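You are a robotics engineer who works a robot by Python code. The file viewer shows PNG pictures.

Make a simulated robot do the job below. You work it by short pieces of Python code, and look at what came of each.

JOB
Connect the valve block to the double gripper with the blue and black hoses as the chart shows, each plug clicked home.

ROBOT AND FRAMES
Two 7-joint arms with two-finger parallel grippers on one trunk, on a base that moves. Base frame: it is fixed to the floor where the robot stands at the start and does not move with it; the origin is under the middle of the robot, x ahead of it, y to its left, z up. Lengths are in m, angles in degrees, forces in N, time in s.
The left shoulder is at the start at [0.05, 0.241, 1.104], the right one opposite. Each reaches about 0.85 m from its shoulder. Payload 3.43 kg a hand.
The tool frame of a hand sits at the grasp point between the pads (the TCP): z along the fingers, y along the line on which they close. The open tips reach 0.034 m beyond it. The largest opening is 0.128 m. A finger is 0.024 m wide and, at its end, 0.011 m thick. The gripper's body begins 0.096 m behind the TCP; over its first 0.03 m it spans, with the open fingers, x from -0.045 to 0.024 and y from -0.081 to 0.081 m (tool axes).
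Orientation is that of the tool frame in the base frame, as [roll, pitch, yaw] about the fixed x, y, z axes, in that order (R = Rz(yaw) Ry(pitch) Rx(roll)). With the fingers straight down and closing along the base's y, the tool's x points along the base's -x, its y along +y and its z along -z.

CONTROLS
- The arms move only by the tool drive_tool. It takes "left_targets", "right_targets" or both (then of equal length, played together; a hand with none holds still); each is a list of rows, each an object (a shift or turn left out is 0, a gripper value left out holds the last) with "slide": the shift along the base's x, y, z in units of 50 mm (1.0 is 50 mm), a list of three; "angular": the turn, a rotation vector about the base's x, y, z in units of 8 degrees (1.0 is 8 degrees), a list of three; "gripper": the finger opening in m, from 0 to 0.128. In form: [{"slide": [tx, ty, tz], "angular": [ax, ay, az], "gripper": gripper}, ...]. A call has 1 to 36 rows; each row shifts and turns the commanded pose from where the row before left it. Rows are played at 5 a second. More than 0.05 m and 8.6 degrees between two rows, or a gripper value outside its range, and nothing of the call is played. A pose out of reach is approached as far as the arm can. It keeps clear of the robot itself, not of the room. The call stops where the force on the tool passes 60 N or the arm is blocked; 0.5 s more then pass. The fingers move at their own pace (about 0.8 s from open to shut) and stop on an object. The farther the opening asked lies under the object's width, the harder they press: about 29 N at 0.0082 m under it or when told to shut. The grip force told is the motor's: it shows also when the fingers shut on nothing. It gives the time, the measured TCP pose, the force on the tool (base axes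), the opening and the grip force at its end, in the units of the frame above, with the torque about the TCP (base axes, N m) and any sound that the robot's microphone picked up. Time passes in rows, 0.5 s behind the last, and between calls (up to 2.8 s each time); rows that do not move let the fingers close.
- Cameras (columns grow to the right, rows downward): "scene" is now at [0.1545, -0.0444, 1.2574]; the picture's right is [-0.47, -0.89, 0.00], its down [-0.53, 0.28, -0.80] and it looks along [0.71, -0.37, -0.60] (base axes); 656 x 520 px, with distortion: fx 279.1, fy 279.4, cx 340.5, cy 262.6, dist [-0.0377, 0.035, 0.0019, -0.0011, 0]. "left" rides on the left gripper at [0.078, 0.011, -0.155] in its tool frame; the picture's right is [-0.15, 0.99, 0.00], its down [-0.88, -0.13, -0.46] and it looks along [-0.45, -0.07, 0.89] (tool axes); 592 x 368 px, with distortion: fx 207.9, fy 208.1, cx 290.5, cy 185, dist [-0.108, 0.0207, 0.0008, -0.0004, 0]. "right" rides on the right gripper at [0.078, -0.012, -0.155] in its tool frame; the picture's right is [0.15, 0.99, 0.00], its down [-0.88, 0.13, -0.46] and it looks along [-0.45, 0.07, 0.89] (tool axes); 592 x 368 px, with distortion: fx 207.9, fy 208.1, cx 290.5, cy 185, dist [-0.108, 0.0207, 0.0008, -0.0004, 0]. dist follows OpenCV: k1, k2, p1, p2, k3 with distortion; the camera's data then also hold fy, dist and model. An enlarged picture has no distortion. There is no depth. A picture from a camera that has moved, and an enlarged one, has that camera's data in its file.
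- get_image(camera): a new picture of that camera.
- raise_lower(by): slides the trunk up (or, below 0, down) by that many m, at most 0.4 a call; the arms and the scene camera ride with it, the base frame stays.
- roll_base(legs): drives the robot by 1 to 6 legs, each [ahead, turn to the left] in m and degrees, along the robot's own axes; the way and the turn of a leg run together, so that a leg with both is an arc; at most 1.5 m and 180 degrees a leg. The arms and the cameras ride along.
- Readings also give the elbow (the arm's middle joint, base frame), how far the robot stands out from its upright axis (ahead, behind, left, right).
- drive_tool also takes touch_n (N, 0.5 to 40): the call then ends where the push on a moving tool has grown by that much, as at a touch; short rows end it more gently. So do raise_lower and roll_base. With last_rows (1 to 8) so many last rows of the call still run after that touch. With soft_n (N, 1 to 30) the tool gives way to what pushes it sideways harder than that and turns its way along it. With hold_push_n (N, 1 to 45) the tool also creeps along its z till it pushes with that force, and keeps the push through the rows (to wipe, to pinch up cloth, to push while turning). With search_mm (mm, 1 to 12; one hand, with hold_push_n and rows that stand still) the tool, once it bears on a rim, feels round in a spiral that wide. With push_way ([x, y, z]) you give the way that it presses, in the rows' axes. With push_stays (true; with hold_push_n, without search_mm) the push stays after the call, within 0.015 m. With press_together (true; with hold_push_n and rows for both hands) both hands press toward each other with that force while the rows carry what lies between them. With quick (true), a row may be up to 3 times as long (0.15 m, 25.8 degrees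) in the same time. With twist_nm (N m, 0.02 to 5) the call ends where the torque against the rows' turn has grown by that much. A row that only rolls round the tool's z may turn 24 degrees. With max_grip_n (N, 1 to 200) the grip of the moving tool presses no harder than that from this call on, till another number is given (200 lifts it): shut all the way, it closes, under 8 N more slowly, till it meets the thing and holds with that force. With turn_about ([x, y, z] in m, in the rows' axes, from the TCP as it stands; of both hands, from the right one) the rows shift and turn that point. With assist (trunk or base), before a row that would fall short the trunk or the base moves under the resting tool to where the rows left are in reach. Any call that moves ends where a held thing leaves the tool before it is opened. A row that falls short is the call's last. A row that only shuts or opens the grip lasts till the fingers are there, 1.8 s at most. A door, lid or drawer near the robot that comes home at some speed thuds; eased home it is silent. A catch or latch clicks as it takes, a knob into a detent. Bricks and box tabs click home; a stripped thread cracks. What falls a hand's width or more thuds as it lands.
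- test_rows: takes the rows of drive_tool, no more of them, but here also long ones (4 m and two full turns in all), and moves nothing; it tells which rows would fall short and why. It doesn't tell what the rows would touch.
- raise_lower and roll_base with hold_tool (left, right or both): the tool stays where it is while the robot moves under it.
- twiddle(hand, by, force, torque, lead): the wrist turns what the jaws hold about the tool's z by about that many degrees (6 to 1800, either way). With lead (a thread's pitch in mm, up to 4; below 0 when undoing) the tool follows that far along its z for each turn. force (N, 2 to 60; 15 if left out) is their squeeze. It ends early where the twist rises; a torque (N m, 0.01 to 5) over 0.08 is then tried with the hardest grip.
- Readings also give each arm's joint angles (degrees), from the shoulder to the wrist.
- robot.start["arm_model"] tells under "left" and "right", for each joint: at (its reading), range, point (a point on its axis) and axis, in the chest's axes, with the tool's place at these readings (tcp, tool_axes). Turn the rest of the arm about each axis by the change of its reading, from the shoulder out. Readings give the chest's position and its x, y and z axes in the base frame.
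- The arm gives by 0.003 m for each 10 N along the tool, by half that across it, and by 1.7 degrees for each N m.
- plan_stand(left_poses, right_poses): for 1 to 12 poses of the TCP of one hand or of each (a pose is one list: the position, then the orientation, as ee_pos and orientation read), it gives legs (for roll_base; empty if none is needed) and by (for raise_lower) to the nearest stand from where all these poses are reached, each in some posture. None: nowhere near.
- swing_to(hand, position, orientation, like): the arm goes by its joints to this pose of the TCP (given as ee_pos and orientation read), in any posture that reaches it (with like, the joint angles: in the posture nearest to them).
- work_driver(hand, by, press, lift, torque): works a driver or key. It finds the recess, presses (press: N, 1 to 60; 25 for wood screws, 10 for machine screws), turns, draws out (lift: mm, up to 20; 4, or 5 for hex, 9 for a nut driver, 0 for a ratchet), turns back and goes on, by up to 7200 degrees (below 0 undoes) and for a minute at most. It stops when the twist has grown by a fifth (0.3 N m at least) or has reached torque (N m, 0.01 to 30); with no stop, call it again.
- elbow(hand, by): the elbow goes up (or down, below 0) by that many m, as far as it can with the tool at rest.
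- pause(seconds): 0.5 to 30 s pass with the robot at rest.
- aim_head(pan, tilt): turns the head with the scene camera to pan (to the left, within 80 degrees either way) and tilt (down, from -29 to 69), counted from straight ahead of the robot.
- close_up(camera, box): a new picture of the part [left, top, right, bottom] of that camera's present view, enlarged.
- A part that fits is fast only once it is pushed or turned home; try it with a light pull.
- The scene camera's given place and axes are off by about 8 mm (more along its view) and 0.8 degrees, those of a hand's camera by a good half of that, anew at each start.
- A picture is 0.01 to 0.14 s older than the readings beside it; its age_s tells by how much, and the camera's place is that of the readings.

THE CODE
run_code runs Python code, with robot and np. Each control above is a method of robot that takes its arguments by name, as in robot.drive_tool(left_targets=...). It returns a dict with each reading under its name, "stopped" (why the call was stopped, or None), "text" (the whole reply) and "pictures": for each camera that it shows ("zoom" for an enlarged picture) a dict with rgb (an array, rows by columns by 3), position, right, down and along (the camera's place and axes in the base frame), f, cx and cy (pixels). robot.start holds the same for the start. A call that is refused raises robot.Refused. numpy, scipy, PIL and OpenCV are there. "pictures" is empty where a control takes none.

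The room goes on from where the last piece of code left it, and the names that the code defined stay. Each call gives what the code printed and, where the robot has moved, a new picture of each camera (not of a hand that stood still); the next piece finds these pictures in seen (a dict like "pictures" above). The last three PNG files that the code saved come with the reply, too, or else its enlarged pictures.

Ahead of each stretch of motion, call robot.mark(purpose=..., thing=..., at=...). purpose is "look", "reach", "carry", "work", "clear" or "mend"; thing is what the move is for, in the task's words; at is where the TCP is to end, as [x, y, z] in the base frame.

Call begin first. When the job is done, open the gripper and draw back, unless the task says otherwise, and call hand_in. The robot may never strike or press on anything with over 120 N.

Request:
begin()

```text
The code runs in /workdir/runs/start0.
time: 0.0
left_ee_pos: [0.3047, -0.0186, 1.1869]
left_orientation: [-179.9, -0.1, -179.8]
left_contact_force: [-0.4, -0.3, -0.4]
left_moment: [-0.03, 0.03, 0.03]
left_finger_gap: 0.1282
left_grip_force: 0.0
left_joint angles: [124.4, 4.7, -67.6, 82.7, -55.5, 115.2, -87.0]
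left_elbow: [0.3012, 0.2498, 1.2864]
right_ee_pos: [0.3136, -0.3083, 1.244]
right_orientation: [-180.0, 0.0, -180.0]
right_contact_force: [0.0, -0.1, -0.7]
right_moment: [-0.01, 0.03, 0.01]
right_finger_gap: 0.1281
right_grip_force: 0.0
right_joint angles: [-4.9, 137.0, 43.8, 88.7, -37.4, 115.2, -147.2]
right_elbow: [0.0852, -0.4454, 1.3364]
trunk travel left (down, up): [-0.275, 0.126]
robot x, y, heading: [-0.0008, 0.0004, -0.1]
stands out: [0.369, 0.28, 0.313, 0.517]
chest position: [-0.0, -0.0005, 1.1037]
chest axes: [[1.0, 0.0, 0.0], [0.0, 1.0, 0.0], [0.0, 0.0, 1.0]]
head pan, tilt: [-27.7, 36.7]
at 0 s; pictures: scene, right, left
```

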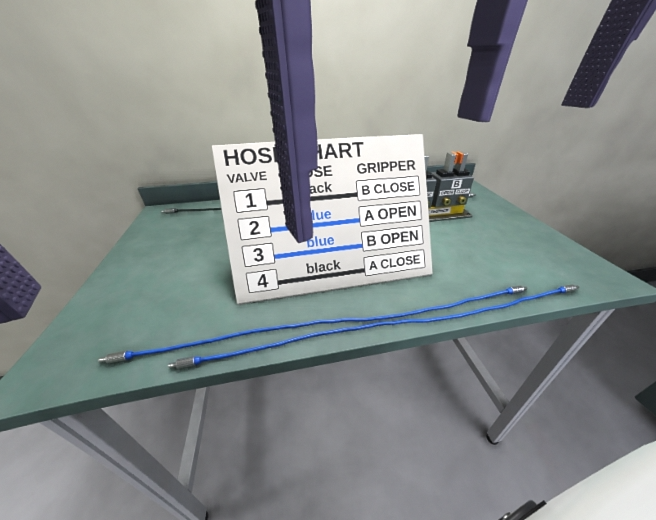

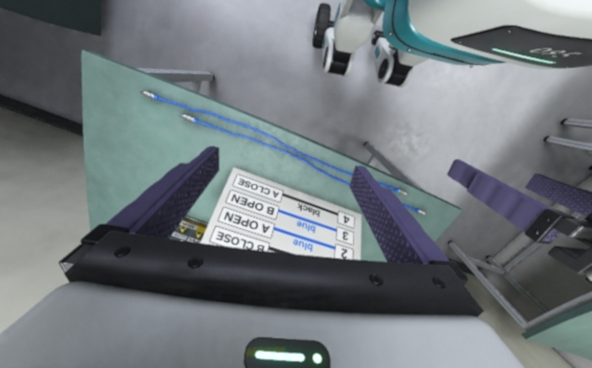

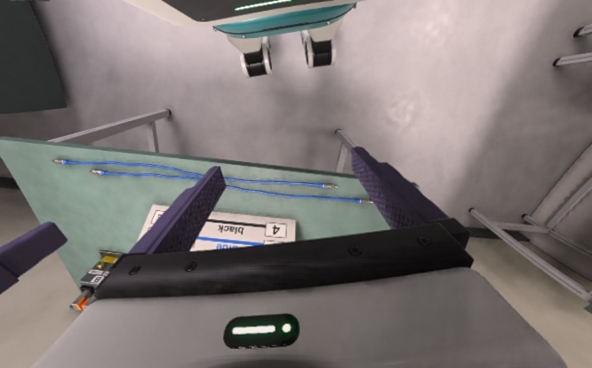

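```python
import cv2, os
from PIL import Image
print(robot.start.keys())
print({k:v for k,v in robot.start['pictures']['scene'].items() if k!='rgb'})
print(robot.start['arm_model'])
def sv(p,name,scale=1):
    im=Image.fromarray(p['rgb'] if isinstance(p,dict) else p)
    if scale!=1: im=im.resize((int(im.width*scale),int(im.height*scale)),Image.LANCZOS)
    im.save(name)
r=robot.close_up(camera='scene',box=[380,120,520,240]); z1=r['pictures']['zoom']; print({k:v for k,v in z1.items() if k!='rgb'}, z1['rgb'].shape)
r=robot.close_up(camera='scene',box=[130,150,270,260]); z2=r['pictures']['zoom']
r=robot.close_up(camera='scene',box=[190,120,450,320]); z3=r['pictures']['zoom']
```

```text
dict_keys(['stopped', 'text', 'time', 'left_ee_pos', 'left_orientation', 'left_contact_force', 'left_moment', 'left_finger_gap', 'left_grip_force', 'left_joint angles', 'left_elbow', 'right_ee_pos', 'right_orientation', 'right_contact_force', 'right_moment', 'right_finger_gap', 'right_grip_force', 'right_joint angles', 'right_elbow', 'trunk travel left (down, up)', 'robot x, y, heading', 'stands out', 'chest position', 'chest axes', 'head pan, tilt', 'pictures', 'arm_model'])
{'position': array([ 0.1545, -0.0444,  1.2574]), 'right': array([-0.4655, -0.885 ,  0.    ]), 'down': array([-0.5291,  0.2783, -0.8016]), 'along': array([ 0.7094, -0.3732, -0.5979]), 'f': 279.1, 'cx': 340.5, 'cy': 262.6, 'fy': 279.4, 'dist': array([-0.0377,  0.035 ,  0.0019, -0.0011,  0.    ]), 'model': 'radial', 'age_s': 0.047}
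{'left': {'at': [124.42, 4.75, -67.6, 82.68, -55.47, 115.16, -86.98], 'range': [[-66.0, 170.0], [-23.0, 147.0], [-147.0, 147.0], [2.0, 144.0], [-164.0, 164.0], [-115.0, 115.0], [-172.0, 172.0]], 'point': [[0.05, 0.1768, 0.0], [0.05, 0.2412, 0.0], [0.1264, 0.2488, 0.0524], [0.3018, 0.2484, 0.1818], [0.314, 0.1656, 0.233], [0.3046, -0.0186, 0.32], [0.3046, -0.0187, 0.265]], 'axis': [[0.0, -1.0, 0.0], [-0.5653, 0.0, 0.8249], [-0.822, -0.0828, -0.5634], [0.5487, -0.3797, -0.7448], [0.0464, 0.9034, -0.4264], [0.9987, -0.051, 0.0006], [-0.0006, 0.0014, 1.0]], 'slides': [False, False, False, False, False, False, False], 'tcp': [0.3047, -0.019, 0.084], 'tool_axes': [[-1.0, -0.0017, -0.0006], [-0.0017, 1.0, -0.0014], [0.0006, -0.0014, -1.0]]}, 'right': {'at': [-4.9, 136.98, 43.81, 88.71, -37.4, 115.16, -147.17], 'range': [[-66.0, 170.0], [-23.0, 147.0], [-147.0, 147.0], [2.0, 144.0], [-164.0, 164.0], [-115.0, 115.0], [-172.0, 172.0]], 'point': [[0.05, -0.1767, 0.0], [0.05, -0.2411, 0.0], [0.0558, -0.3046, 0.0677], [0.0845, -0.4425, 0.234], [0.1585, -0.4093, 0.2892], [0.3136, -0.3092, 0.376], [0.3136, -0.3092, 0.321]], 'axis': [[0.0, -1.0, 0.0], [-0.9963, 0.0, 0.0854], [0.0625, -0.6822, 0.7285], [-0.6476, 0.5277, 0.5497], [0.7606, 0.4906, 0.4252], [-0.542, 0.8404, -0.0001], [0.0001, 0.0, -1.0]], 'slides': [False, False, False, False, False, False, False], 'tcp': [0.3137, -0.3092, 0.14], 'tool_axes': [[-1.0, 0.0001, -0.0001], [0.0001, 1.0, 0.0], [0.0001, 0.0, -1.0]]}}
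{'position': array([ 0.1545, -0.0444,  1.2574]), 'right': array([-0.4655, -0.885 ,  0.    ]), 'down': array([-0.5291,  0.2783, -0.8016]), 'along': array([ 0.7094, -0.3732, -0.5979]), 'f': 1191.2, 'cx': -145.0, 'cy': 617.2, 'age_s': 0.047} (521, 656, 3)
at 0 s; pictures: 002_zoom.png, 003_zoom.png, 004_zoom.png
```

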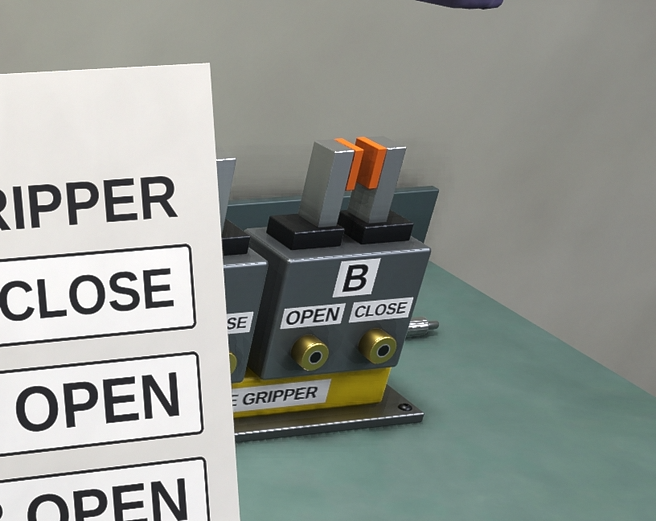

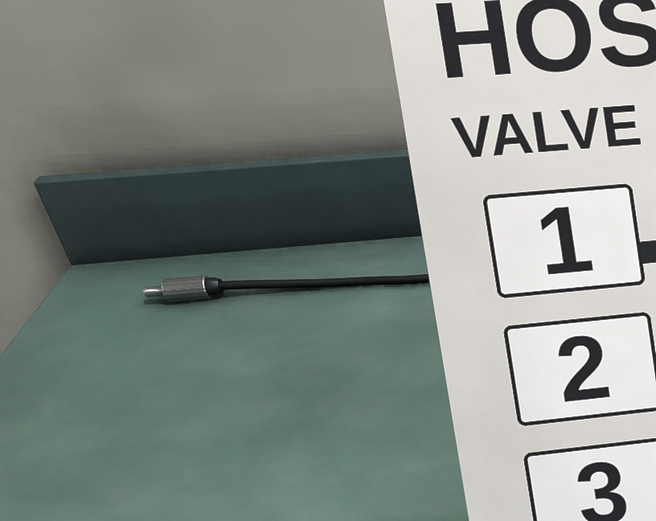

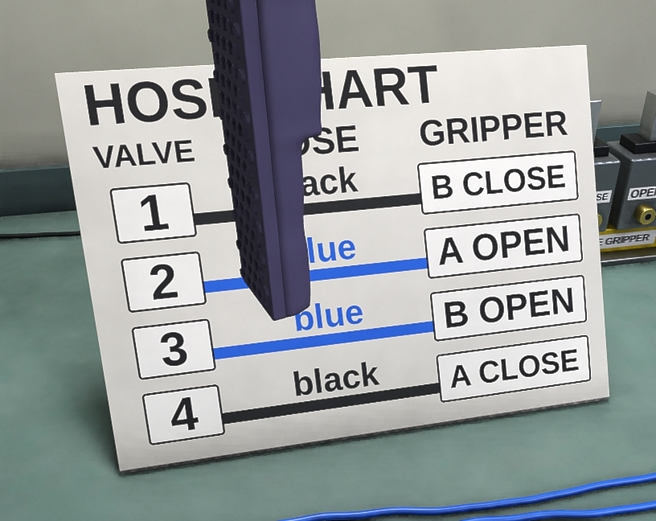

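```python
from scipy.spatial.transform import Rotation as Rot
np.set_printoptions(precision=4,suppress=True,linewidth=160)
def ray(p,u,v):
    K=np.array([[p['f'],0,p['cx']],[0,p.get('fy',p['f']),p['cy']],[0,0,1.]])
    if 'dist' in p and p['dist'] is not None:
        xy=cv2.undistortPointsIter(np.array([[[u,v]]],float),K,np.array(p['dist'],float),None,None,(cv2.TERM_CRITERIA_COUNT|cv2.TERM_CRITERIA_EPS,100,1e-9))[0,0]
    else: xy=np.array([(u-p['cx'])/K[0,0],(v-p['cy'])/K[1,1]])
    d=xy[0]*np.array(p['right'])+xy[1]*np.array(p['down'])+np.array(p['along'])
    return np.array(p['position'],float),d/np.linalg.norm(d)
def proj(p,X):
    X=np.atleast_2d(X)-np.array(p['position'])
    C=np.stack([X@np.array(p['right']),X@np.array(p['down']),X@np.array(p['along'])],1)
    K=np.array([[p['f'],0,p['cx']],[0,p.get('fy',p['f']),p['cy']],[0,0,1.]])
    d=np.array(p['dist'],float) if 'dist' in p else np.zeros(5)
    uv,_=cv2.projectPoints(C,np.zeros(3),np.zeros(3),K,d)
    return uv[:,0,:].squeeze()
def tri(*obs):
    A=np.zeros((3,3));b=np.zeros(3);rs=[]
    for p,u,v in obs:
        o,d=ray(p,u,v);M=np.eye(3)-np.outer(d,d);A+=M;b+=M@o;rs.append((o,M))
    X=np.linalg.solve(A,b)
    return X,[round(float(np.linalg.norm(M@(X-o))),4) for o,M in rs]
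def onz(p,u,v,z):
    o,d=ray(p,u,v);return o+d*(z-o[2])/d[2]
def zoom(cam,box):
    return robot.close_up(camera=cam,box=box)['pictures']['zoom']
P0=robot.start['pictures']
a=zoom('scene',[80,320,220,400]);b=zoom('left',[300,160,400,230]);c=zoom('right',[370,160,450,240])
```

```text
at 0 s; pictures: 005_zoom.png, 006_zoom.png, 007_zoom.png
```

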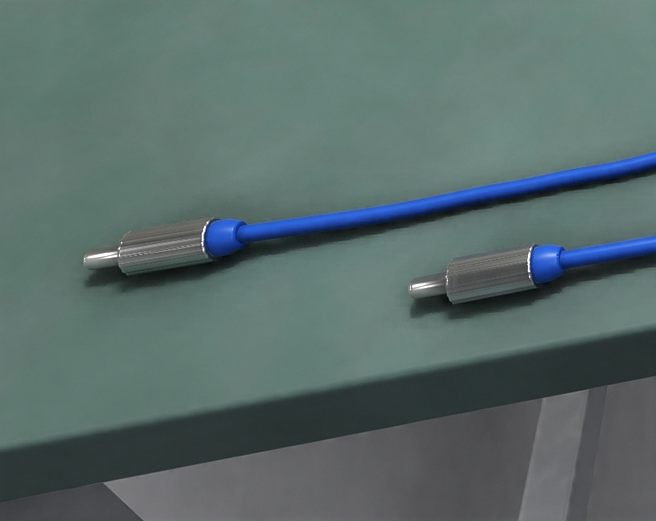

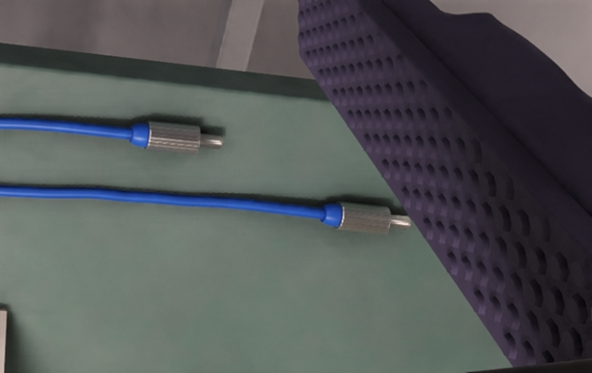

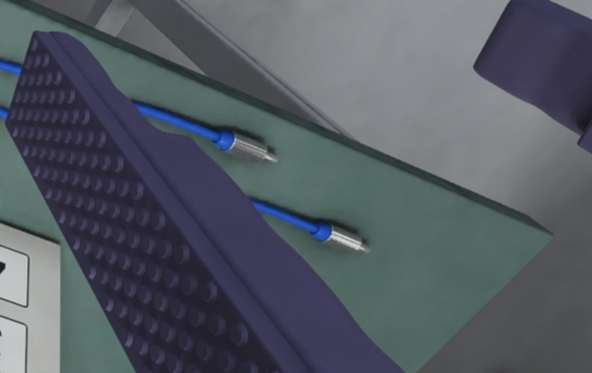

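```python
print(tri((a,165,247),(b,365,218),(c,343,239)))
print(tri((a,490,274),(b,174,137),(c,249,148)))
print(tri((a,84,260),(b,411,221),(c,368,248)))
print(tri((a,410,288),(b,223,142),(c,277,159)))
print(tri((a,206,238),(b,341,216),(c,330,234)), tri((a,122,254),(b,389,219),(c,360,245)))
a2=zoom('scene',[480,260,600,330]);b2=zoom('left',[40,130,140,200]);c2=zoom('right',[125,75,215,140])
```

```text
(array([0.5341, 0.1392, 0.886 ]), [0.0052, 0.0022, 0.0055])
(array([0.4766, 0.0481, 0.8834]), [0.0054, 0.0025, 0.0051])
(array([0.5398, 0.1615, 0.8854]), [0.0061, 0.0029, 0.0065])
(array([0.4829, 0.071 , 0.8826]), [0.0059, 0.0028, 0.006])
(array([0.5304, 0.1271, 0.8875]), [0.0052, 0.0022, 0.0052]) (array([0.535 , 0.1501, 0.8887]), [0.005, 0.0024, 0.0049])
at 0 s; pictures: 008_zoom.png, 009_zoom.png, 010_zoom.png
```

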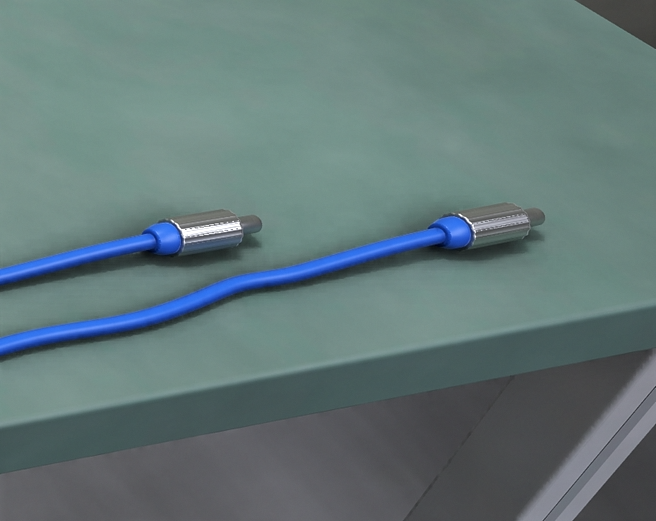

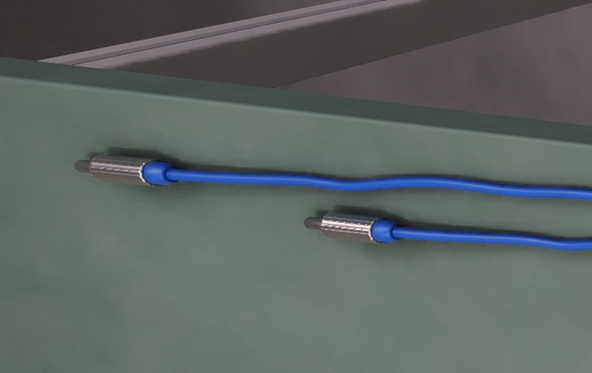

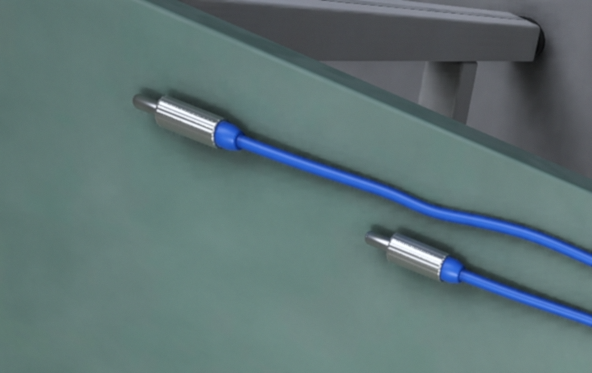

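```python
print(tri((a2,498,225),(b2,118,169),(c2,188,121)))
print(tri((a2,207,232),(b2,348,226),(c2,416,256)))
S=P0['scene']
zt=0.876
for n,uv in dict(fl=(0,431),fr=(656,301),mid=(330,362),bl=(143,206),leftedge=(5,375),br=(478,182),redge=(600,262),chartBL=(237,303),chartBR=(433,275),blackL=(170,211),gripbase=(472,216)).items():
    print(n,onz(S,*uv,zt))
print(onz(P0['right'],82,50,zt),onz(P0['right'],459,208,zt))
print('chart', tri((S,237,303),(P0['left'],297,220)), tri((S,433,275),(P0['left'],153,204),(P0['right'],234,167)))
```

```text
(array([ 0.3065, -0.6641,  0.8702]), [0.0048, 0.006, 0.0019])
(array([ 0.3541, -0.5632,  0.8703]), [0.0057, 0.0058, 0.0024])
fl [0.4963 0.2515 0.876 ]
fr [ 0.2169 -0.7638  0.876 ]
mid [ 0.3868 -0.1483  0.876 ]
bl [1.1675 0.1328 0.876 ]
leftedge [0.5938 0.2781 0.876 ]
br [ 0.8175 -0.9839  0.876 ]
redge [ 0.3306 -0.8169  0.876 ]
chartBL [ 0.585  -0.0463  0.876 ]
chartBR [ 0.4742 -0.4391  0.876 ]
blackL [1.0871 0.0577 0.876 ]
gripbase [ 0.6304 -0.7379  0.876 ]
[ 0.2195 -0.8207  0.876 ] [0.5036 0.2681 0.876 ]
chart (array([ 0.5568, -0.0429,  0.8999]), [0.0034, 0.0034]) (array([ 0.4748, -0.4442,  0.8671]), [0.0052, 0.0048, 0.0025])
at 0 s; pictures: none, as the robot has not moved
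```

```python
c3=zoom('right',[160,150,380,270]);b3=zoom('left',[50,190,310,320]);c4=zoom('right',[160,195,230,255])
```

```text
at 0 s; pictures: 011_zoom.png, 012_zoom.png, 013_zoom.png
```

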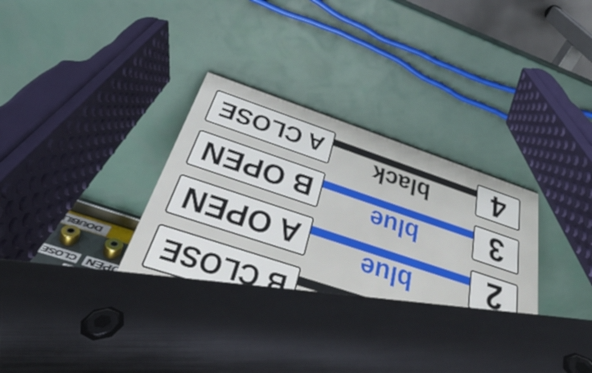

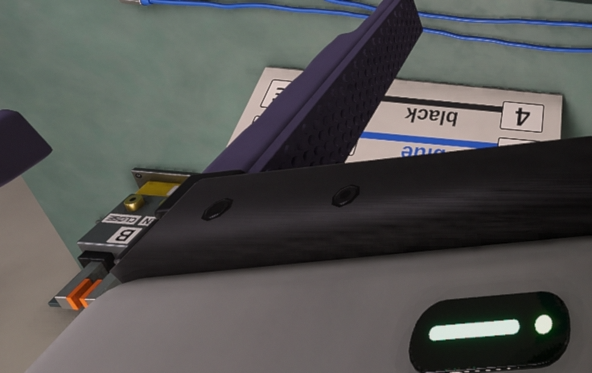

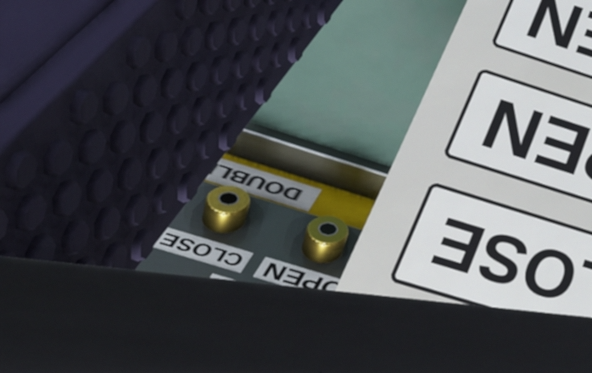

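```python
pts={'BL':tri((z3,119,470),(c3,538,193),(b3,562,95)),'BR':tri((z3,609,397),(c3,208,71),(b3,266,68)),
'4':tri((z3,183,415),(c3,498,207),(b3,522,116)),'2':tri((z3,164,283),(c3,494,294)),'3':tri((z3,174,350),(c3,496,249)),
'AOPEN_TR':tri((z3,579,213),(c3,167,211)),'BCLOSE_BR':tri((z3,577,198),(c3,158,225)),
'Bclose':tri((z1,383,349),(b3,131,201)),'baseFR':tri((z1,423,414),(b3,133,168))}
for k,v in pts.items(): print(k,v)
X=np.array([pts[k][0] for k in ['BL','BR','4','2','3','AOPEN_TR','BCLOSE_BR']])
m=X.mean(0);n=np.linalg.svd(X-m)[2][2];print(n,(X-m)@n)
def onplane(p,u,v,m,n):
    o,d=ray(p,u,v);return o+d*((m-o)@n)/(d@n)
print('TL',onplane(z3,55,73,m,n),'TR',onplane(z3,585,45,m,n))
```

```text
BL (array([ 0.5731, -0.0468,  0.8766]), [0.0075, 0.0062, 0.0038])
BR (array([ 0.4756, -0.4438,  0.8684]), [0.0064, 0.0045, 0.0045])
4 (array([ 0.579 , -0.102 ,  0.9054]), [0.0069, 0.005, 0.0038])
2 (array([ 0.6254, -0.1164,  0.9963]), [0.0053, 0.0053])
3 (array([ 0.6027, -0.11  ,  0.9521]), [0.0051, 0.0051])
AOPEN_TR (array([ 0.5522, -0.4443,  1.0141]), [0.0037, 0.0037])
BCLOSE_BR (array([ 0.563 , -0.4498,  1.0219]), [0.004, 0.004])
Bclose (array([ 0.5974, -0.6323,  0.9598]), [0.0014, 0.0014])
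baseFR (array([ 0.5728, -0.6513,  0.9228]), [0.0025, 0.0025])
[-0.8537  0.2048  0.4788] [ 0.0015 -0.0006 -0.0011 -0.0001 -0.0006  0.0037 -0.0028]
TL [ 0.7101 -0.0828  1.1331] TR [ 0.6147 -0.4747  1.1307]
at 0 s; pictures: none, as the robot has not moved
```

```python
print(onz(z1,425,327,0.877), onz(z2,185,290,0.877), onz(z2,425,279,0.875))
robot.mark(purpose='look',thing='valve block',at=[0.3047,-0.0186,1.1869])
r=robot.aim_head(pan=45,tilt=35); sL=robot.get_image(camera='scene')['pictures']['scene']; sv(sL,'sL.png',1.5)
r=robot.aim_head(pan=-60,tilt=35); sR=robot.get_image(camera='scene')['pictures']['scene']; sv(sR,'sR.png',1.5)
print(r['text'])
```

```text
[ 0.7361 -0.8612  0.877 ] [1.0823 0.0585 0.877 ] [ 1.0307 -0.0835  0.875 ]
time: 4.7
left_ee_pos: [0.3047, -0.0186, 1.1869]
left_orientation: [-179.9, -0.1, -179.8]
left_contact_force: [-0.5, 0.5, -0.1]
left_moment: [0.01, 0.0, 0.03]
left_finger_gap: 0.1282
left_grip_force: 0.0
left_joint angles: [124.4, 4.7, -67.6, 82.7, -55.5, 115.2, -87.0]
left_elbow: [0.3012, 0.2498, 1.2864]
right_ee_pos: [0.3136, -0.3083, 1.244]
right_orientation: [-180.0, 0.0, -180.0]
right_contact_force: [-0.2, 0.5, 0.3]
right_moment: [0.02, -0.02, 0.02]
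right_finger_gap: 0.1281
right_grip_force: 0.0
right_joint angles: [-4.9, 137.0, 43.8, 88.7, -37.4, 115.2, -147.2]
right_elbow: [0.0852, -0.4454, 1.3364]
trunk travel left (down, up): [-0.275, 0.126]
robot x, y, heading: [-0.0008, 0.0004, -0.1]
stands out: [0.369, 0.28, 0.313, 0.517]
chest position: [-0.0, -0.0005, 1.1037]
chest axes: [[1.0, 0.0, 0.0], [0.0, 1.0, 0.0], [0.0, 0.0, 1.0]]
head pan, tilt: [-60.1, 34.9]
at 5 s; pictures: scene, sL.png, sR.png
```

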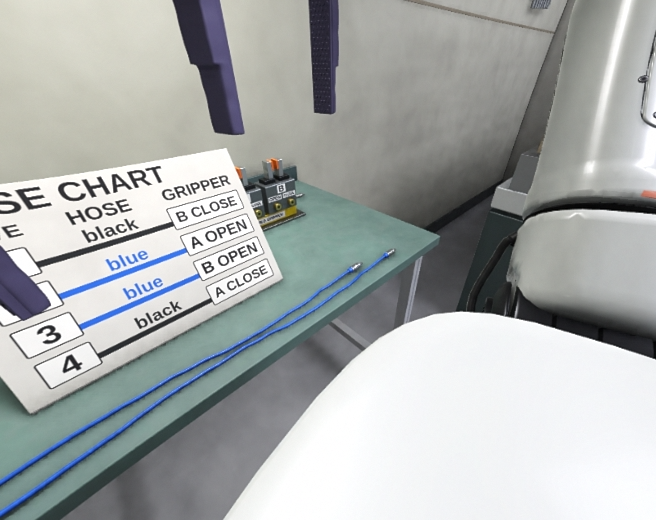

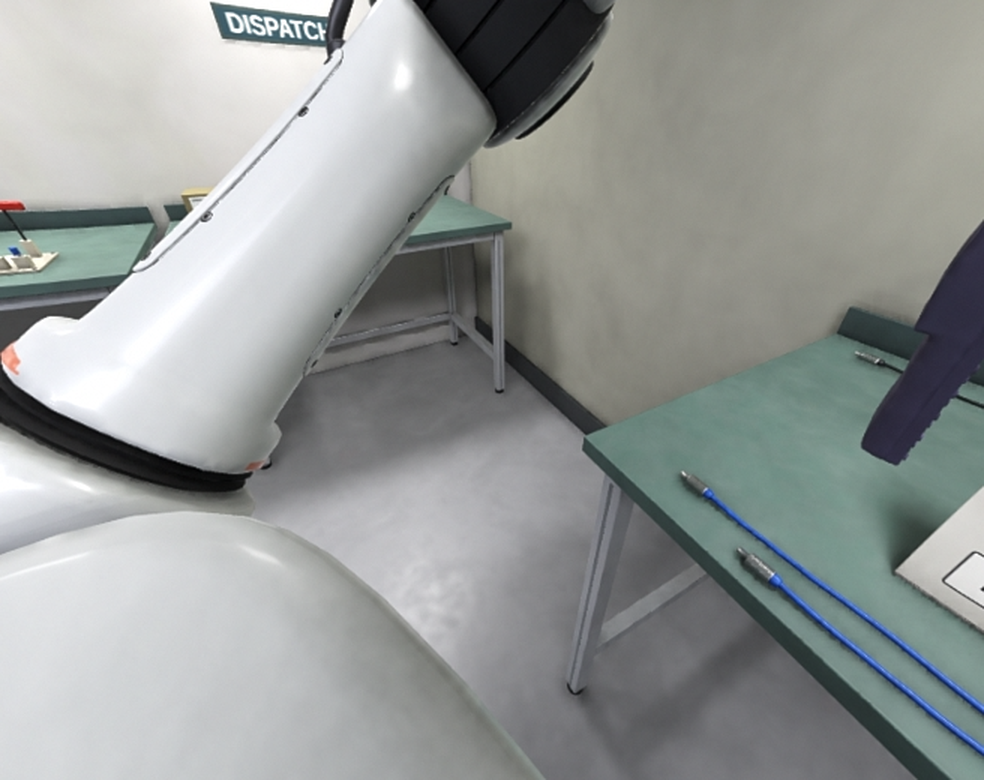

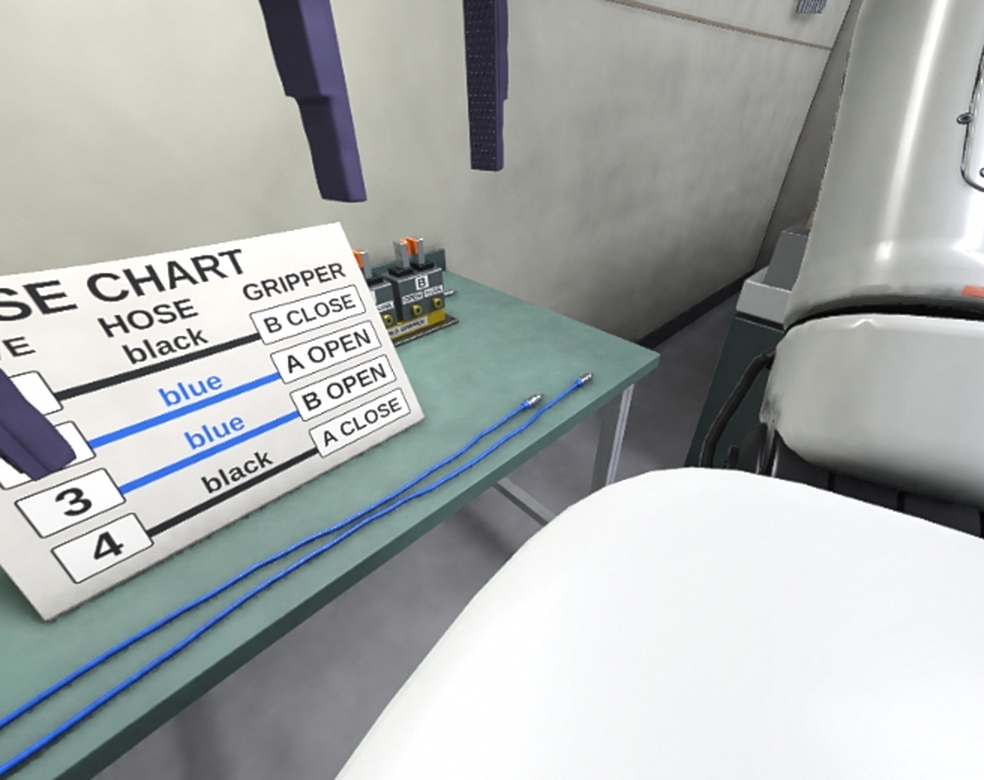

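```python
b4=zoom('left',[200,0,370,100]);c5=zoom('right',[300,0,592,120])
sv(b4,'b4.png',1.5);sv(c5,'c5.png',1.5)
```

```text
at 5 s; pictures: b4.png, c5.png
```

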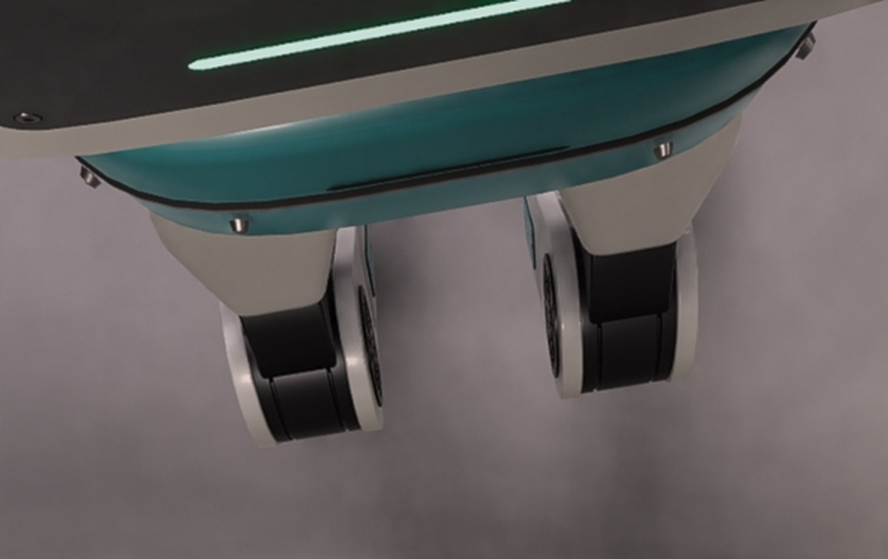

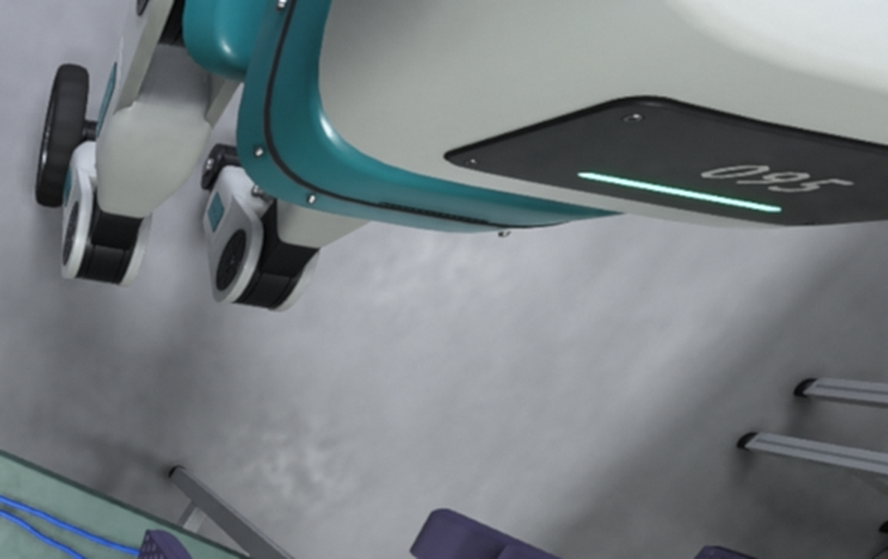

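```python
k=1/1.5
for n,(p,q) in dict(bar=((190,66),(580,175)),s1=((238,224),(311,199)),s2=((665,150),(503,233)),k1=((315,438),(100,282)),k2=((625,390),(262,307)),scr=((25,118),(472,161))).items():
    print(n,tri((b4,p[0]*k,p[1]*k),(c5,q[0]*k,q[1]*k)))
th=np.radians(-14.4)
U=np.array([np.cos(th),np.sin(th),0]);W=np.array([-np.sin(th),np.cos(th),0]);Z=np.array([0,0,1.])
def tb(X): X=np.array(X); return np.array([X@U,X@W,X[2]])
def bt(u,w,z): return u*U+w*W+z*Z
print('corners',tb(onz(sL,584/1.5,438/1.5,0.87)),tb(onz(sL,838/1.5,334/1.5,0.87)),tb(onz(sR,659/1.5,354/1.5,0.87)),tb(onz(sR,446/1.5,273/1.5,0.87)))
print('legs',tb(onz(sL,575/1.5,692/1.5,0)),tb(onz(S,493,441,0)),'other bench leg',tb(onz(sL,499/1.5,392/1.5,0)),'wall',tb(onz(sL,560/1.5,412/1.5,0)),tb(onz(sL,480/1.5,335/1.5,0)),tb(onz(sR,700/1.5,328/1.5,0)))
print('gripper baseFR',tb(onz(z1,423,421,0.87)), tb(onz(sR,459/1.5,322/1.5,0.87)))
```

```text
bar (array([ 0.1459, -0.0534,  1.0898]), [0.0029, 0.0029])
s1 (array([ 0.1329, -0.0818,  0.9031]), [0.0035, 0.0035])
s2 (array([0.1332, 0.0736, 0.9034]), [0.0047, 0.0047])
k1 (array([ 0.1823, -0.1341,  0.4332]), [0.0052, 0.0052])
k2 (array([0.1836, 0.1157, 0.4633]), [0.0082, 0.0082])
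scr (array([ 0.1436, -0.094 ,  1.0732]), [0.0031, 0.0031])
corners [0.4356 0.4356 0.87  ] [1.1017 0.4243 0.87  ] [ 0.4175 -0.7447  0.87  ] [ 1.0702 -0.7498  0.87  ]
legs [0.4894 0.3989 0.    ] [ 0.4761 -0.72    0.    ] other bench leg [0.9911 1.7025 0.    ] wall [1.1664 1.3967 0.    ] [1.2063 2.3431 0.    ] [ 1.0206 -2.8231  0.    ]
gripper baseFR [ 0.7974 -0.5632  0.87  ] [ 0.7971 -0.5692  0.87  ]
at 5 s; pictures: none, as the robot has not moved
```

```python
robot.mark(purpose='look',thing='valve block',at=[0.49,-0.12,1.31])
r=robot.raise_lower(by=0.12)
r=robot.roll_base(legs=[[0.2,-14.4]])
r=robot.aim_head(pan=-10,tilt=38)
print(r['text'])
```

```text
time: 10.1
left_ee_pos: [0.4883, -0.1199, 1.3094]
left_orientation: [-180.0, 0.0, 165.6]
left_contact_force: [0.4, 0.0, 0.1]
left_moment: [-0.01, 0.02, -0.02]
left_finger_gap: 0.1282
left_grip_force: 0.1
left_joint angles: [124.6, 4.7, -67.5, 82.3, -55.4, 115.4, -87.1]
left_elbow: [0.5523, 0.1383, 1.4045]
right_ee_pos: [0.4246, -0.4032, 1.3642]
right_orientation: [180.0, -0.1, 165.5]
right_contact_force: [-0.2, 0.2, -0.2]
right_moment: [0.03, -0.01, 0.01]
right_finger_gap: 0.1281
right_grip_force: 0.0
right_joint angles: [-5.0, 137.2, 43.8, 88.2, -37.4, 115.4, -147.4]
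right_elbow: [0.1739, -0.4747, 1.4558]
trunk travel left (down, up): [-0.393, 0.008]
robot x, y, heading: [0.198, -0.0268, -14.2]
stands out: [0.369, 0.28, 0.312, 0.516]
chest position: [0.198, -0.0249, 1.2223]
chest axes: [[0.968, -0.2509, 0.0], [0.2509, 0.968, 0.0], [0.0, 0.0, 1.0]]
head pan, tilt: [-23.4, 37.2]
cut short: leg 1
at 10 s; pictures: scene, right, left
```

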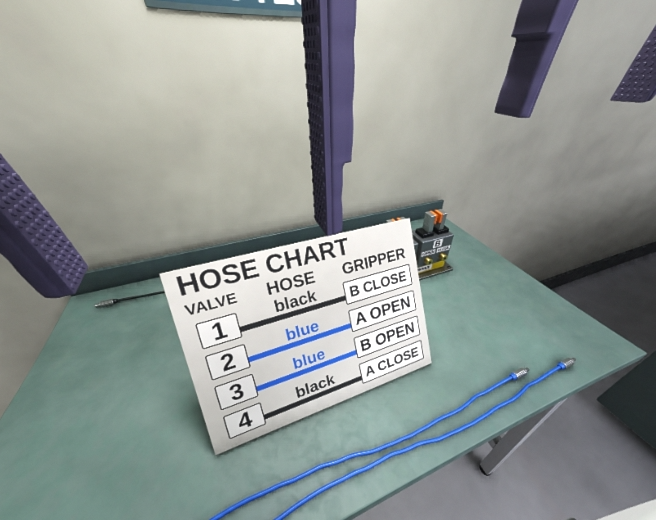

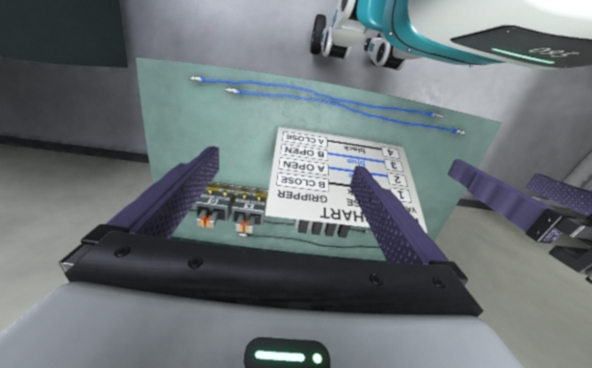

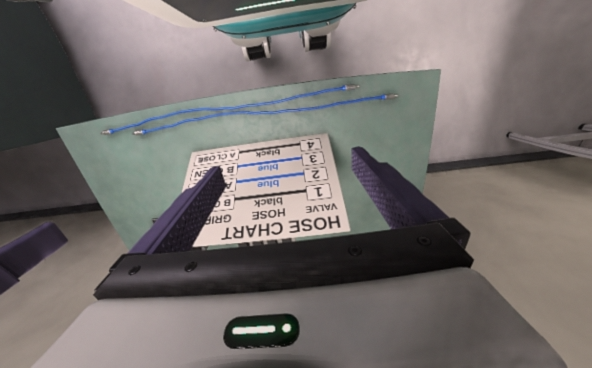

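```python
P1=dict(seen)
c6=zoom('right',[170,170,390,270]);c7=zoom('right',[280,200,380,262]);b5=zoom('left',[190,210,330,270])
sv(c6,'c6.png',1.6);sv(c7,'c7.png',1.6);sv(b5,'b5.png',1.6)
```

```text
at 10 s; pictures: c6.png, c7.png, b5.png
```

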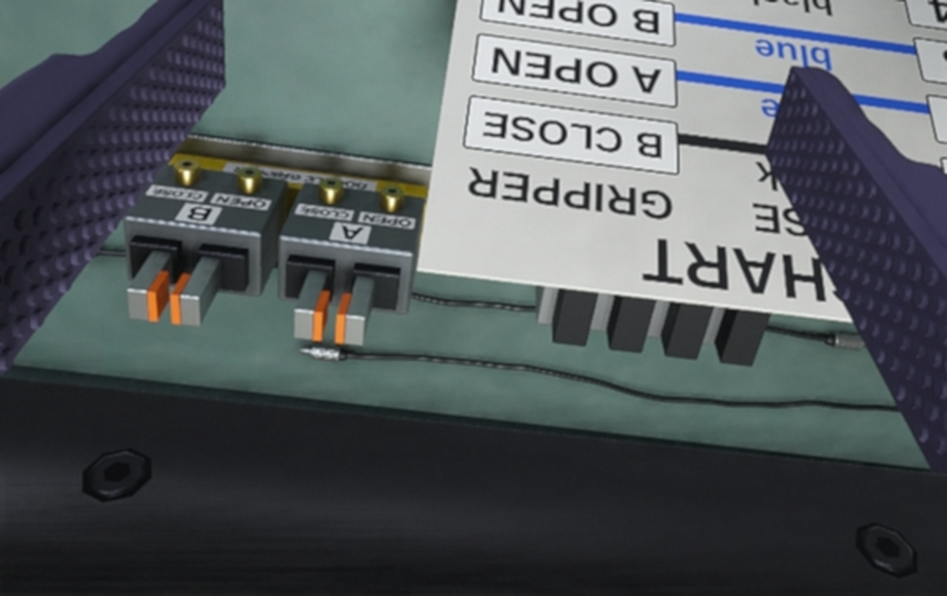

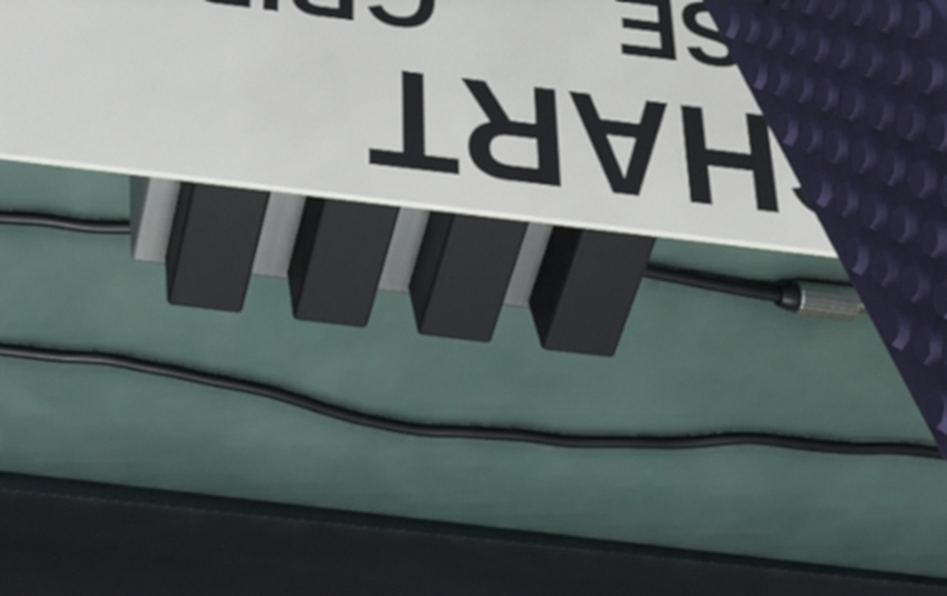

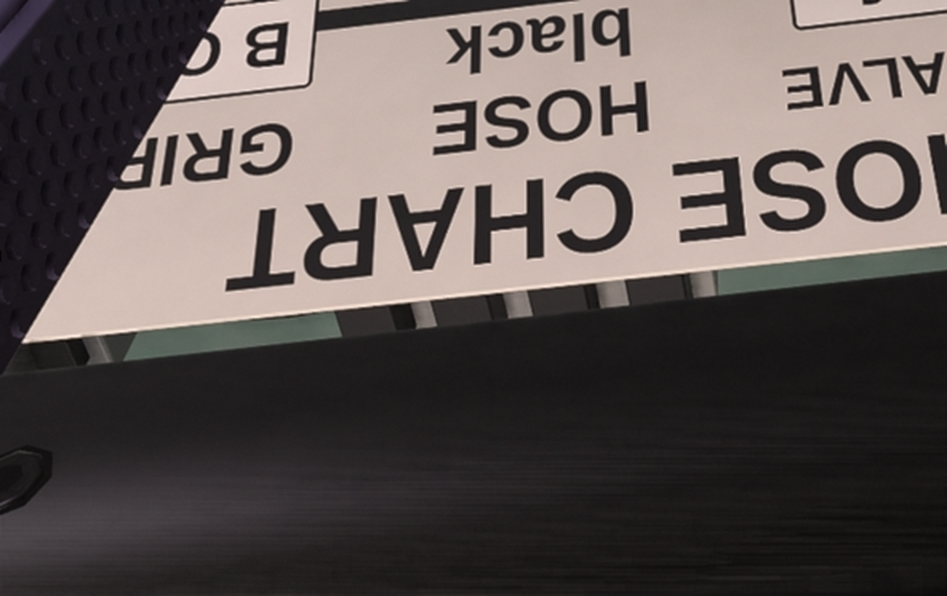

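```python
z4=zoom('scene',[385,195,475,290]); c8=zoom('right',[185,180,275,240])
sv(z4,'z4.png',1.5);sv(c8,'c8.png',1.6)
k=1/1.6
print('K2 right plug',tb(onz(c6,322*k,353*k,0.877)),'K1 left plug',tb(onz(c7,828*k,302*k,0.877)),'K1 right',tb(onz(z1,425,327,0.877)),'K2 left',tb(onz(P1['scene'],106,303,0.877)))
for zz in (0.98,1.0,1.02): print(zz,tb(onz(c7,170*k,303*k,zz)),tb(onz(c7,613*k,356*k,zz)))
```

```text
K2 right plug [ 1.0109 -0.4093  0.877 ] K1 left plug [0.9255 0.0908 0.877 ] K1 right [ 0.9271 -0.6511  0.877 ] K2 left [1.0394 0.3271 0.877 ]
0.98 [ 0.8813 -0.2063  0.98  ] [ 0.8825 -0.0414  0.98  ]
1.0 [ 0.8648 -0.2097  1.    ] [ 0.866  -0.0508  1.    ]
1.02 [ 0.8482 -0.213   1.02  ] [ 0.8494 -0.0603  1.02  ]
at 10 s; pictures: z4.png, c8.png
```

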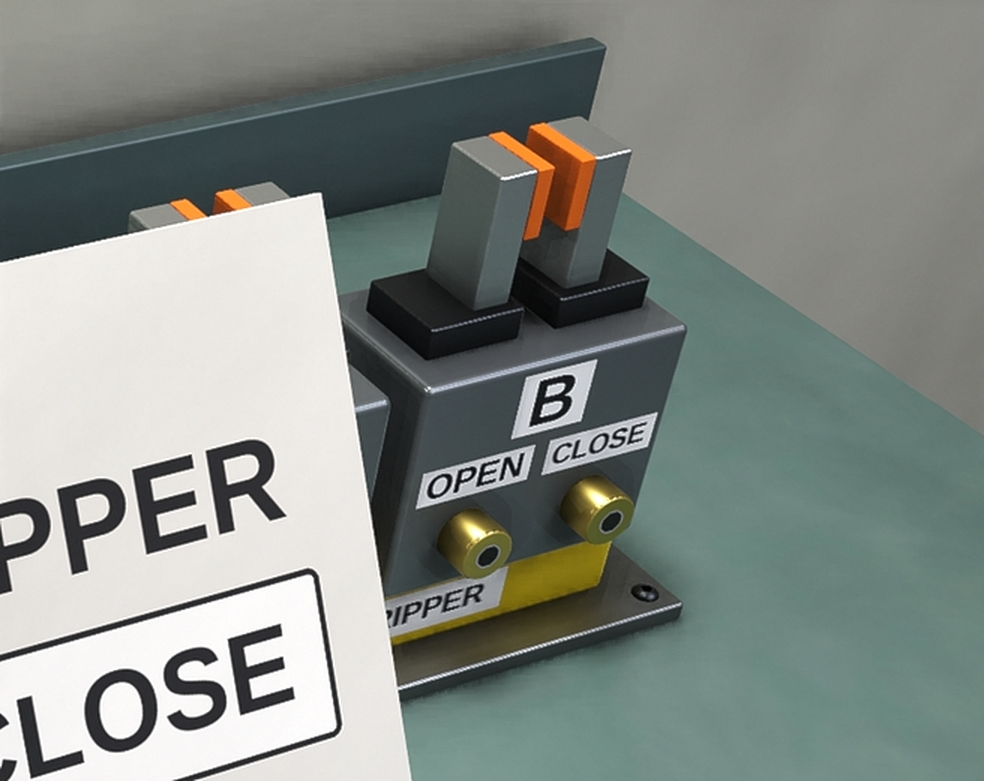

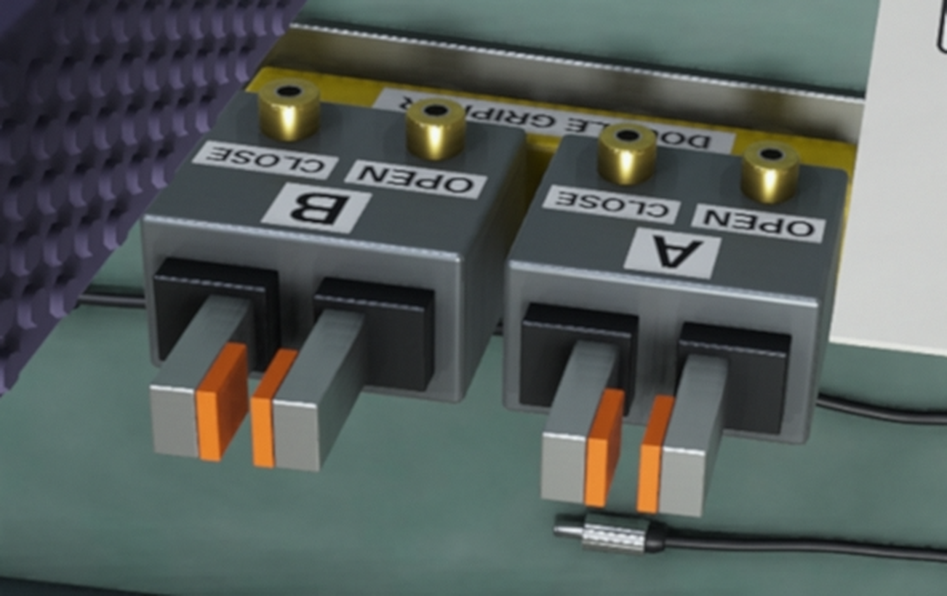

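```python
k=1/1.6;j=1/1.5
def T(*o):
    X,e=tri(*o);return tb(X),e
print('Bclose',T((z4,612*j,521*j),(c8,289*k,91*k),(z1,383,349)))
print('Bopen',T((z4,488*j,556*j),(c8,436*k,110*k),(z1,315,356)))
print('Aclose',T((c8,627*k,135*k),(c4,229,198)))
print('Aopen',T((c8,771*k,155*k),(c4,328,229)))
print('B finger top',T((z4,630*j,151*j),(c8,152*k,385*k)))
print('B body top FR',T((z4,686*j,327*j),(c8,143*k,216*k)))
print('chart TR',T((z4,322*j,193*j),(c8,830*k,342*k),(z3,585,45)))
print('chart TL',T((P1['scene'],160,273),(P1['left'],350,230),(z3,55,73)))
print('chart BL',T((P1['scene'],216,454),(P1['left'],328,133),(z3,119,470)))
print('chart BR',T((P1['scene'],431,363),(P1['right'],278,127),(z3,609,397)))
```

```text
Bclose (array([ 0.79  , -0.5098,  0.9329]), [0.0039, 0.0044, 0.0013])
Bopen (array([ 0.7908, -0.4611,  0.9326]), [0.0041, 0.0047, 0.0013])
Aclose (array([ 0.7971, -0.4017,  0.9151]), [0.0003, 0.0003])
Aopen (array([ 0.798 , -0.3518,  0.9148]), [0.0001, 0.0001])
B finger top (array([ 0.8204, -0.5086,  1.0534]), [0.0035, 0.0035])
B body top FR (array([ 0.8036, -0.534 ,  0.9944]), [0.0036, 0.0036])
chart TR (array([ 0.7223, -0.3132,  1.1288]), [0.0025, 0.0032, 0.0013])
chart TL (array([0.715 , 0.0966, 1.1339]), [0.0055, 0.0034, 0.0024])
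chart BL (array([0.5773, 0.1005, 0.8783]), [0.0056, 0.0042, 0.0015])
chart BR (array([ 0.5763, -0.3135,  0.8708]), [0.0048, 0.0068, 0.0023])
at 10 s; pictures: none, as the robot has not moved
```

```python
from scipy.spatial.transform import Slerp
TB=np.stack([U,W,Z],1)   # table->base
ST={'r':r}
def upd(r):
    ST['r']=r; return r
def pose(h,r=None):
    r=r or ST['r']
    return np.array(r[h+'_ee_pos'],float),Rot.from_euler('xyz',r[h+'_orientation'],degrees=True).as_matrix()
def tpose(h,r=None):
    p,R=pose(h,r);return TB.T@p,TB.T@R
def Rzx(z,x):
    z=np.array(z,float);z/=np.linalg.norm(z);x=np.array(x,float);x=x-z*(x@z);x/=np.linalg.norm(x)
    return np.stack([x,np.cross(z,x),z],1)
def rv(ax,deg):
    ax=np.array(ax,float);return Rot.from_rotvec(ax/np.linalg.norm(ax)*np.radians(deg)).as_matrix()
def path(h,wps,step=0.04,astep=7.0,start=None):
    """wps: list of (pos_table,R_table[,grip[,step]]); returns list of (p,R,g) in table frame"""
    p,R=start if start is not None else tpose(h)
    out=[(p,R,None)]
    for wp in wps:
        q=np.array(wp[0],float) if wp[0] is not None else p
        Q=wp[1] if wp[1] is not None else R
        g=wp[2] if len(wp)>2 else None
        s=wp[3] if len(wp)>3 else step
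        d=Rot.from_matrix(Q@R.T).as_rotvec()
        n=max(1,int(np.ceil(max(np.linalg.norm(q-p)/s,np.degrees(np.linalg.norm(d))/astep)-1e-9)))
        for i in range(1,n+1):
            out.append((p+(q-p)*i/n,Rot.from_rotvec(d*i/n).as_matrix()@R,g))
        p,R=q,Q
    return out
def torows(P):
    rows=[]
    for (p,R,_),(q,Q,g) in zip(P[:-1],P[1:]):
        row={'slide':[float(v) for v in TB@(q-p)/0.05],'angular':[float(v) for v in TB@np.degrees(Rot.from_matrix(Q@R.T).as_rotvec())/8]}
        if g is not None: row['gripper']=float(g)
        rows.append(row)
    return rows
def test(h,wps,**k):
    rows=torows(path(h,wps,step=k.get('step',0.04),astep=k.get('astep',7)))
    t=robot.test_rows(**{h+'_targets':rows[:36]});print(len(rows),t['text']);return t
def show(r,h):
    p,R=tpose(h,r)
    print(h,'tcp',p,'z',R[:,2].round(3),'x',R[:,0].round(3),'F',(TB.T@np.array(r[h+'_contact_force'])).round(1),'M',(TB.T@np.array(r[h+'_moment'])).round(2),'gap',r[h+'_finger_gap'],'grip',r[h+'_grip_force'],'q',r[h+'_joint angles'],'elbow',tb(r[h+'_elbow']).round(3),'stopped',r['stopped'])
    known=('time','left_','right_','trunk travel','robot x','stands out','chest','head pan')
    for l in r['text'].split('\n'):
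        if not l.startswith(known): print('   >',l)
def go(h,wps,step=0.04,astep=7,still=0,**k):
    rows=torows(path(h,wps,step,astep))+[{'slide':[0,0,0]}]*still
    while rows:
        r=upd(robot.drive_tool(**{h+'_targets':rows[:36]},**k));rows=rows[36:]
        if r['stopped']: break
    show(r,h);return r
def mark(purpose,thing,at): robot.mark(purpose=purpose,thing=thing,at=[float(v) for v in TB@np.array(at,float)])
print(tpose('left'),tpose('right'))
R0=Rzx([0,0,-1],[-1,0,0])
Rl=rv([1,0,0],-45)@R0; print(Rl)
test('left',[((0.62,0.25,1.25),rv([1,0,0],-20)@R0),((0.77,0.25,1.03),Rl)])
```

```text
(array([0.5028, 0.0053, 1.3094]), array([[-1.,  0.,  0.],
       [-0.,  1., -0.],
       [ 0., -0., -1.]])) (array([ 0.5115, -0.2849,  1.3642]), array([[-1.    ,  0.0017, -0.0017],
       [ 0.0017,  1.    ,  0.    ],
       [ 0.0017,  0.    , -1.    ]]))
[[-1.      0.      0.    ]
 [ 0.      0.7071 -0.7071]
 [ 0.     -0.7071 -0.7071]]
14 every row is in reach
at 10 s; pictures: scene
```

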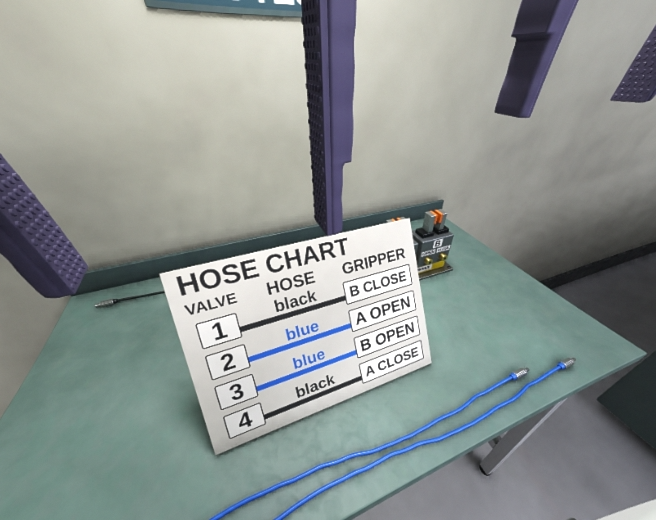

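```python
mark('look','valve block',(0.77,0.25,1.03))
r=go('left',[((0.62,0.25,1.25),rv([1,0,0],-20)@R0),((0.77,0.25,1.03),Rl)])
```

```text
left tcp [0.7701 0.2502 1.0284] z [-0.002 -0.71  -0.705] x [-1.     0.003  0.   ] F [ 0.3 -0.5 -1.1] M [ 0.02 -0.03 -0.01] gap 0.1282 grip 0.2 q [80.3, 45.9, -77.5, 61.3, -54.5, 81.0, -168.6] elbow [0.475 0.474 1.188] stopped None
   > left joints allow a turn about the tool's z of: [0.0, -360.0]
at 13 s; pictures: scene, left
```

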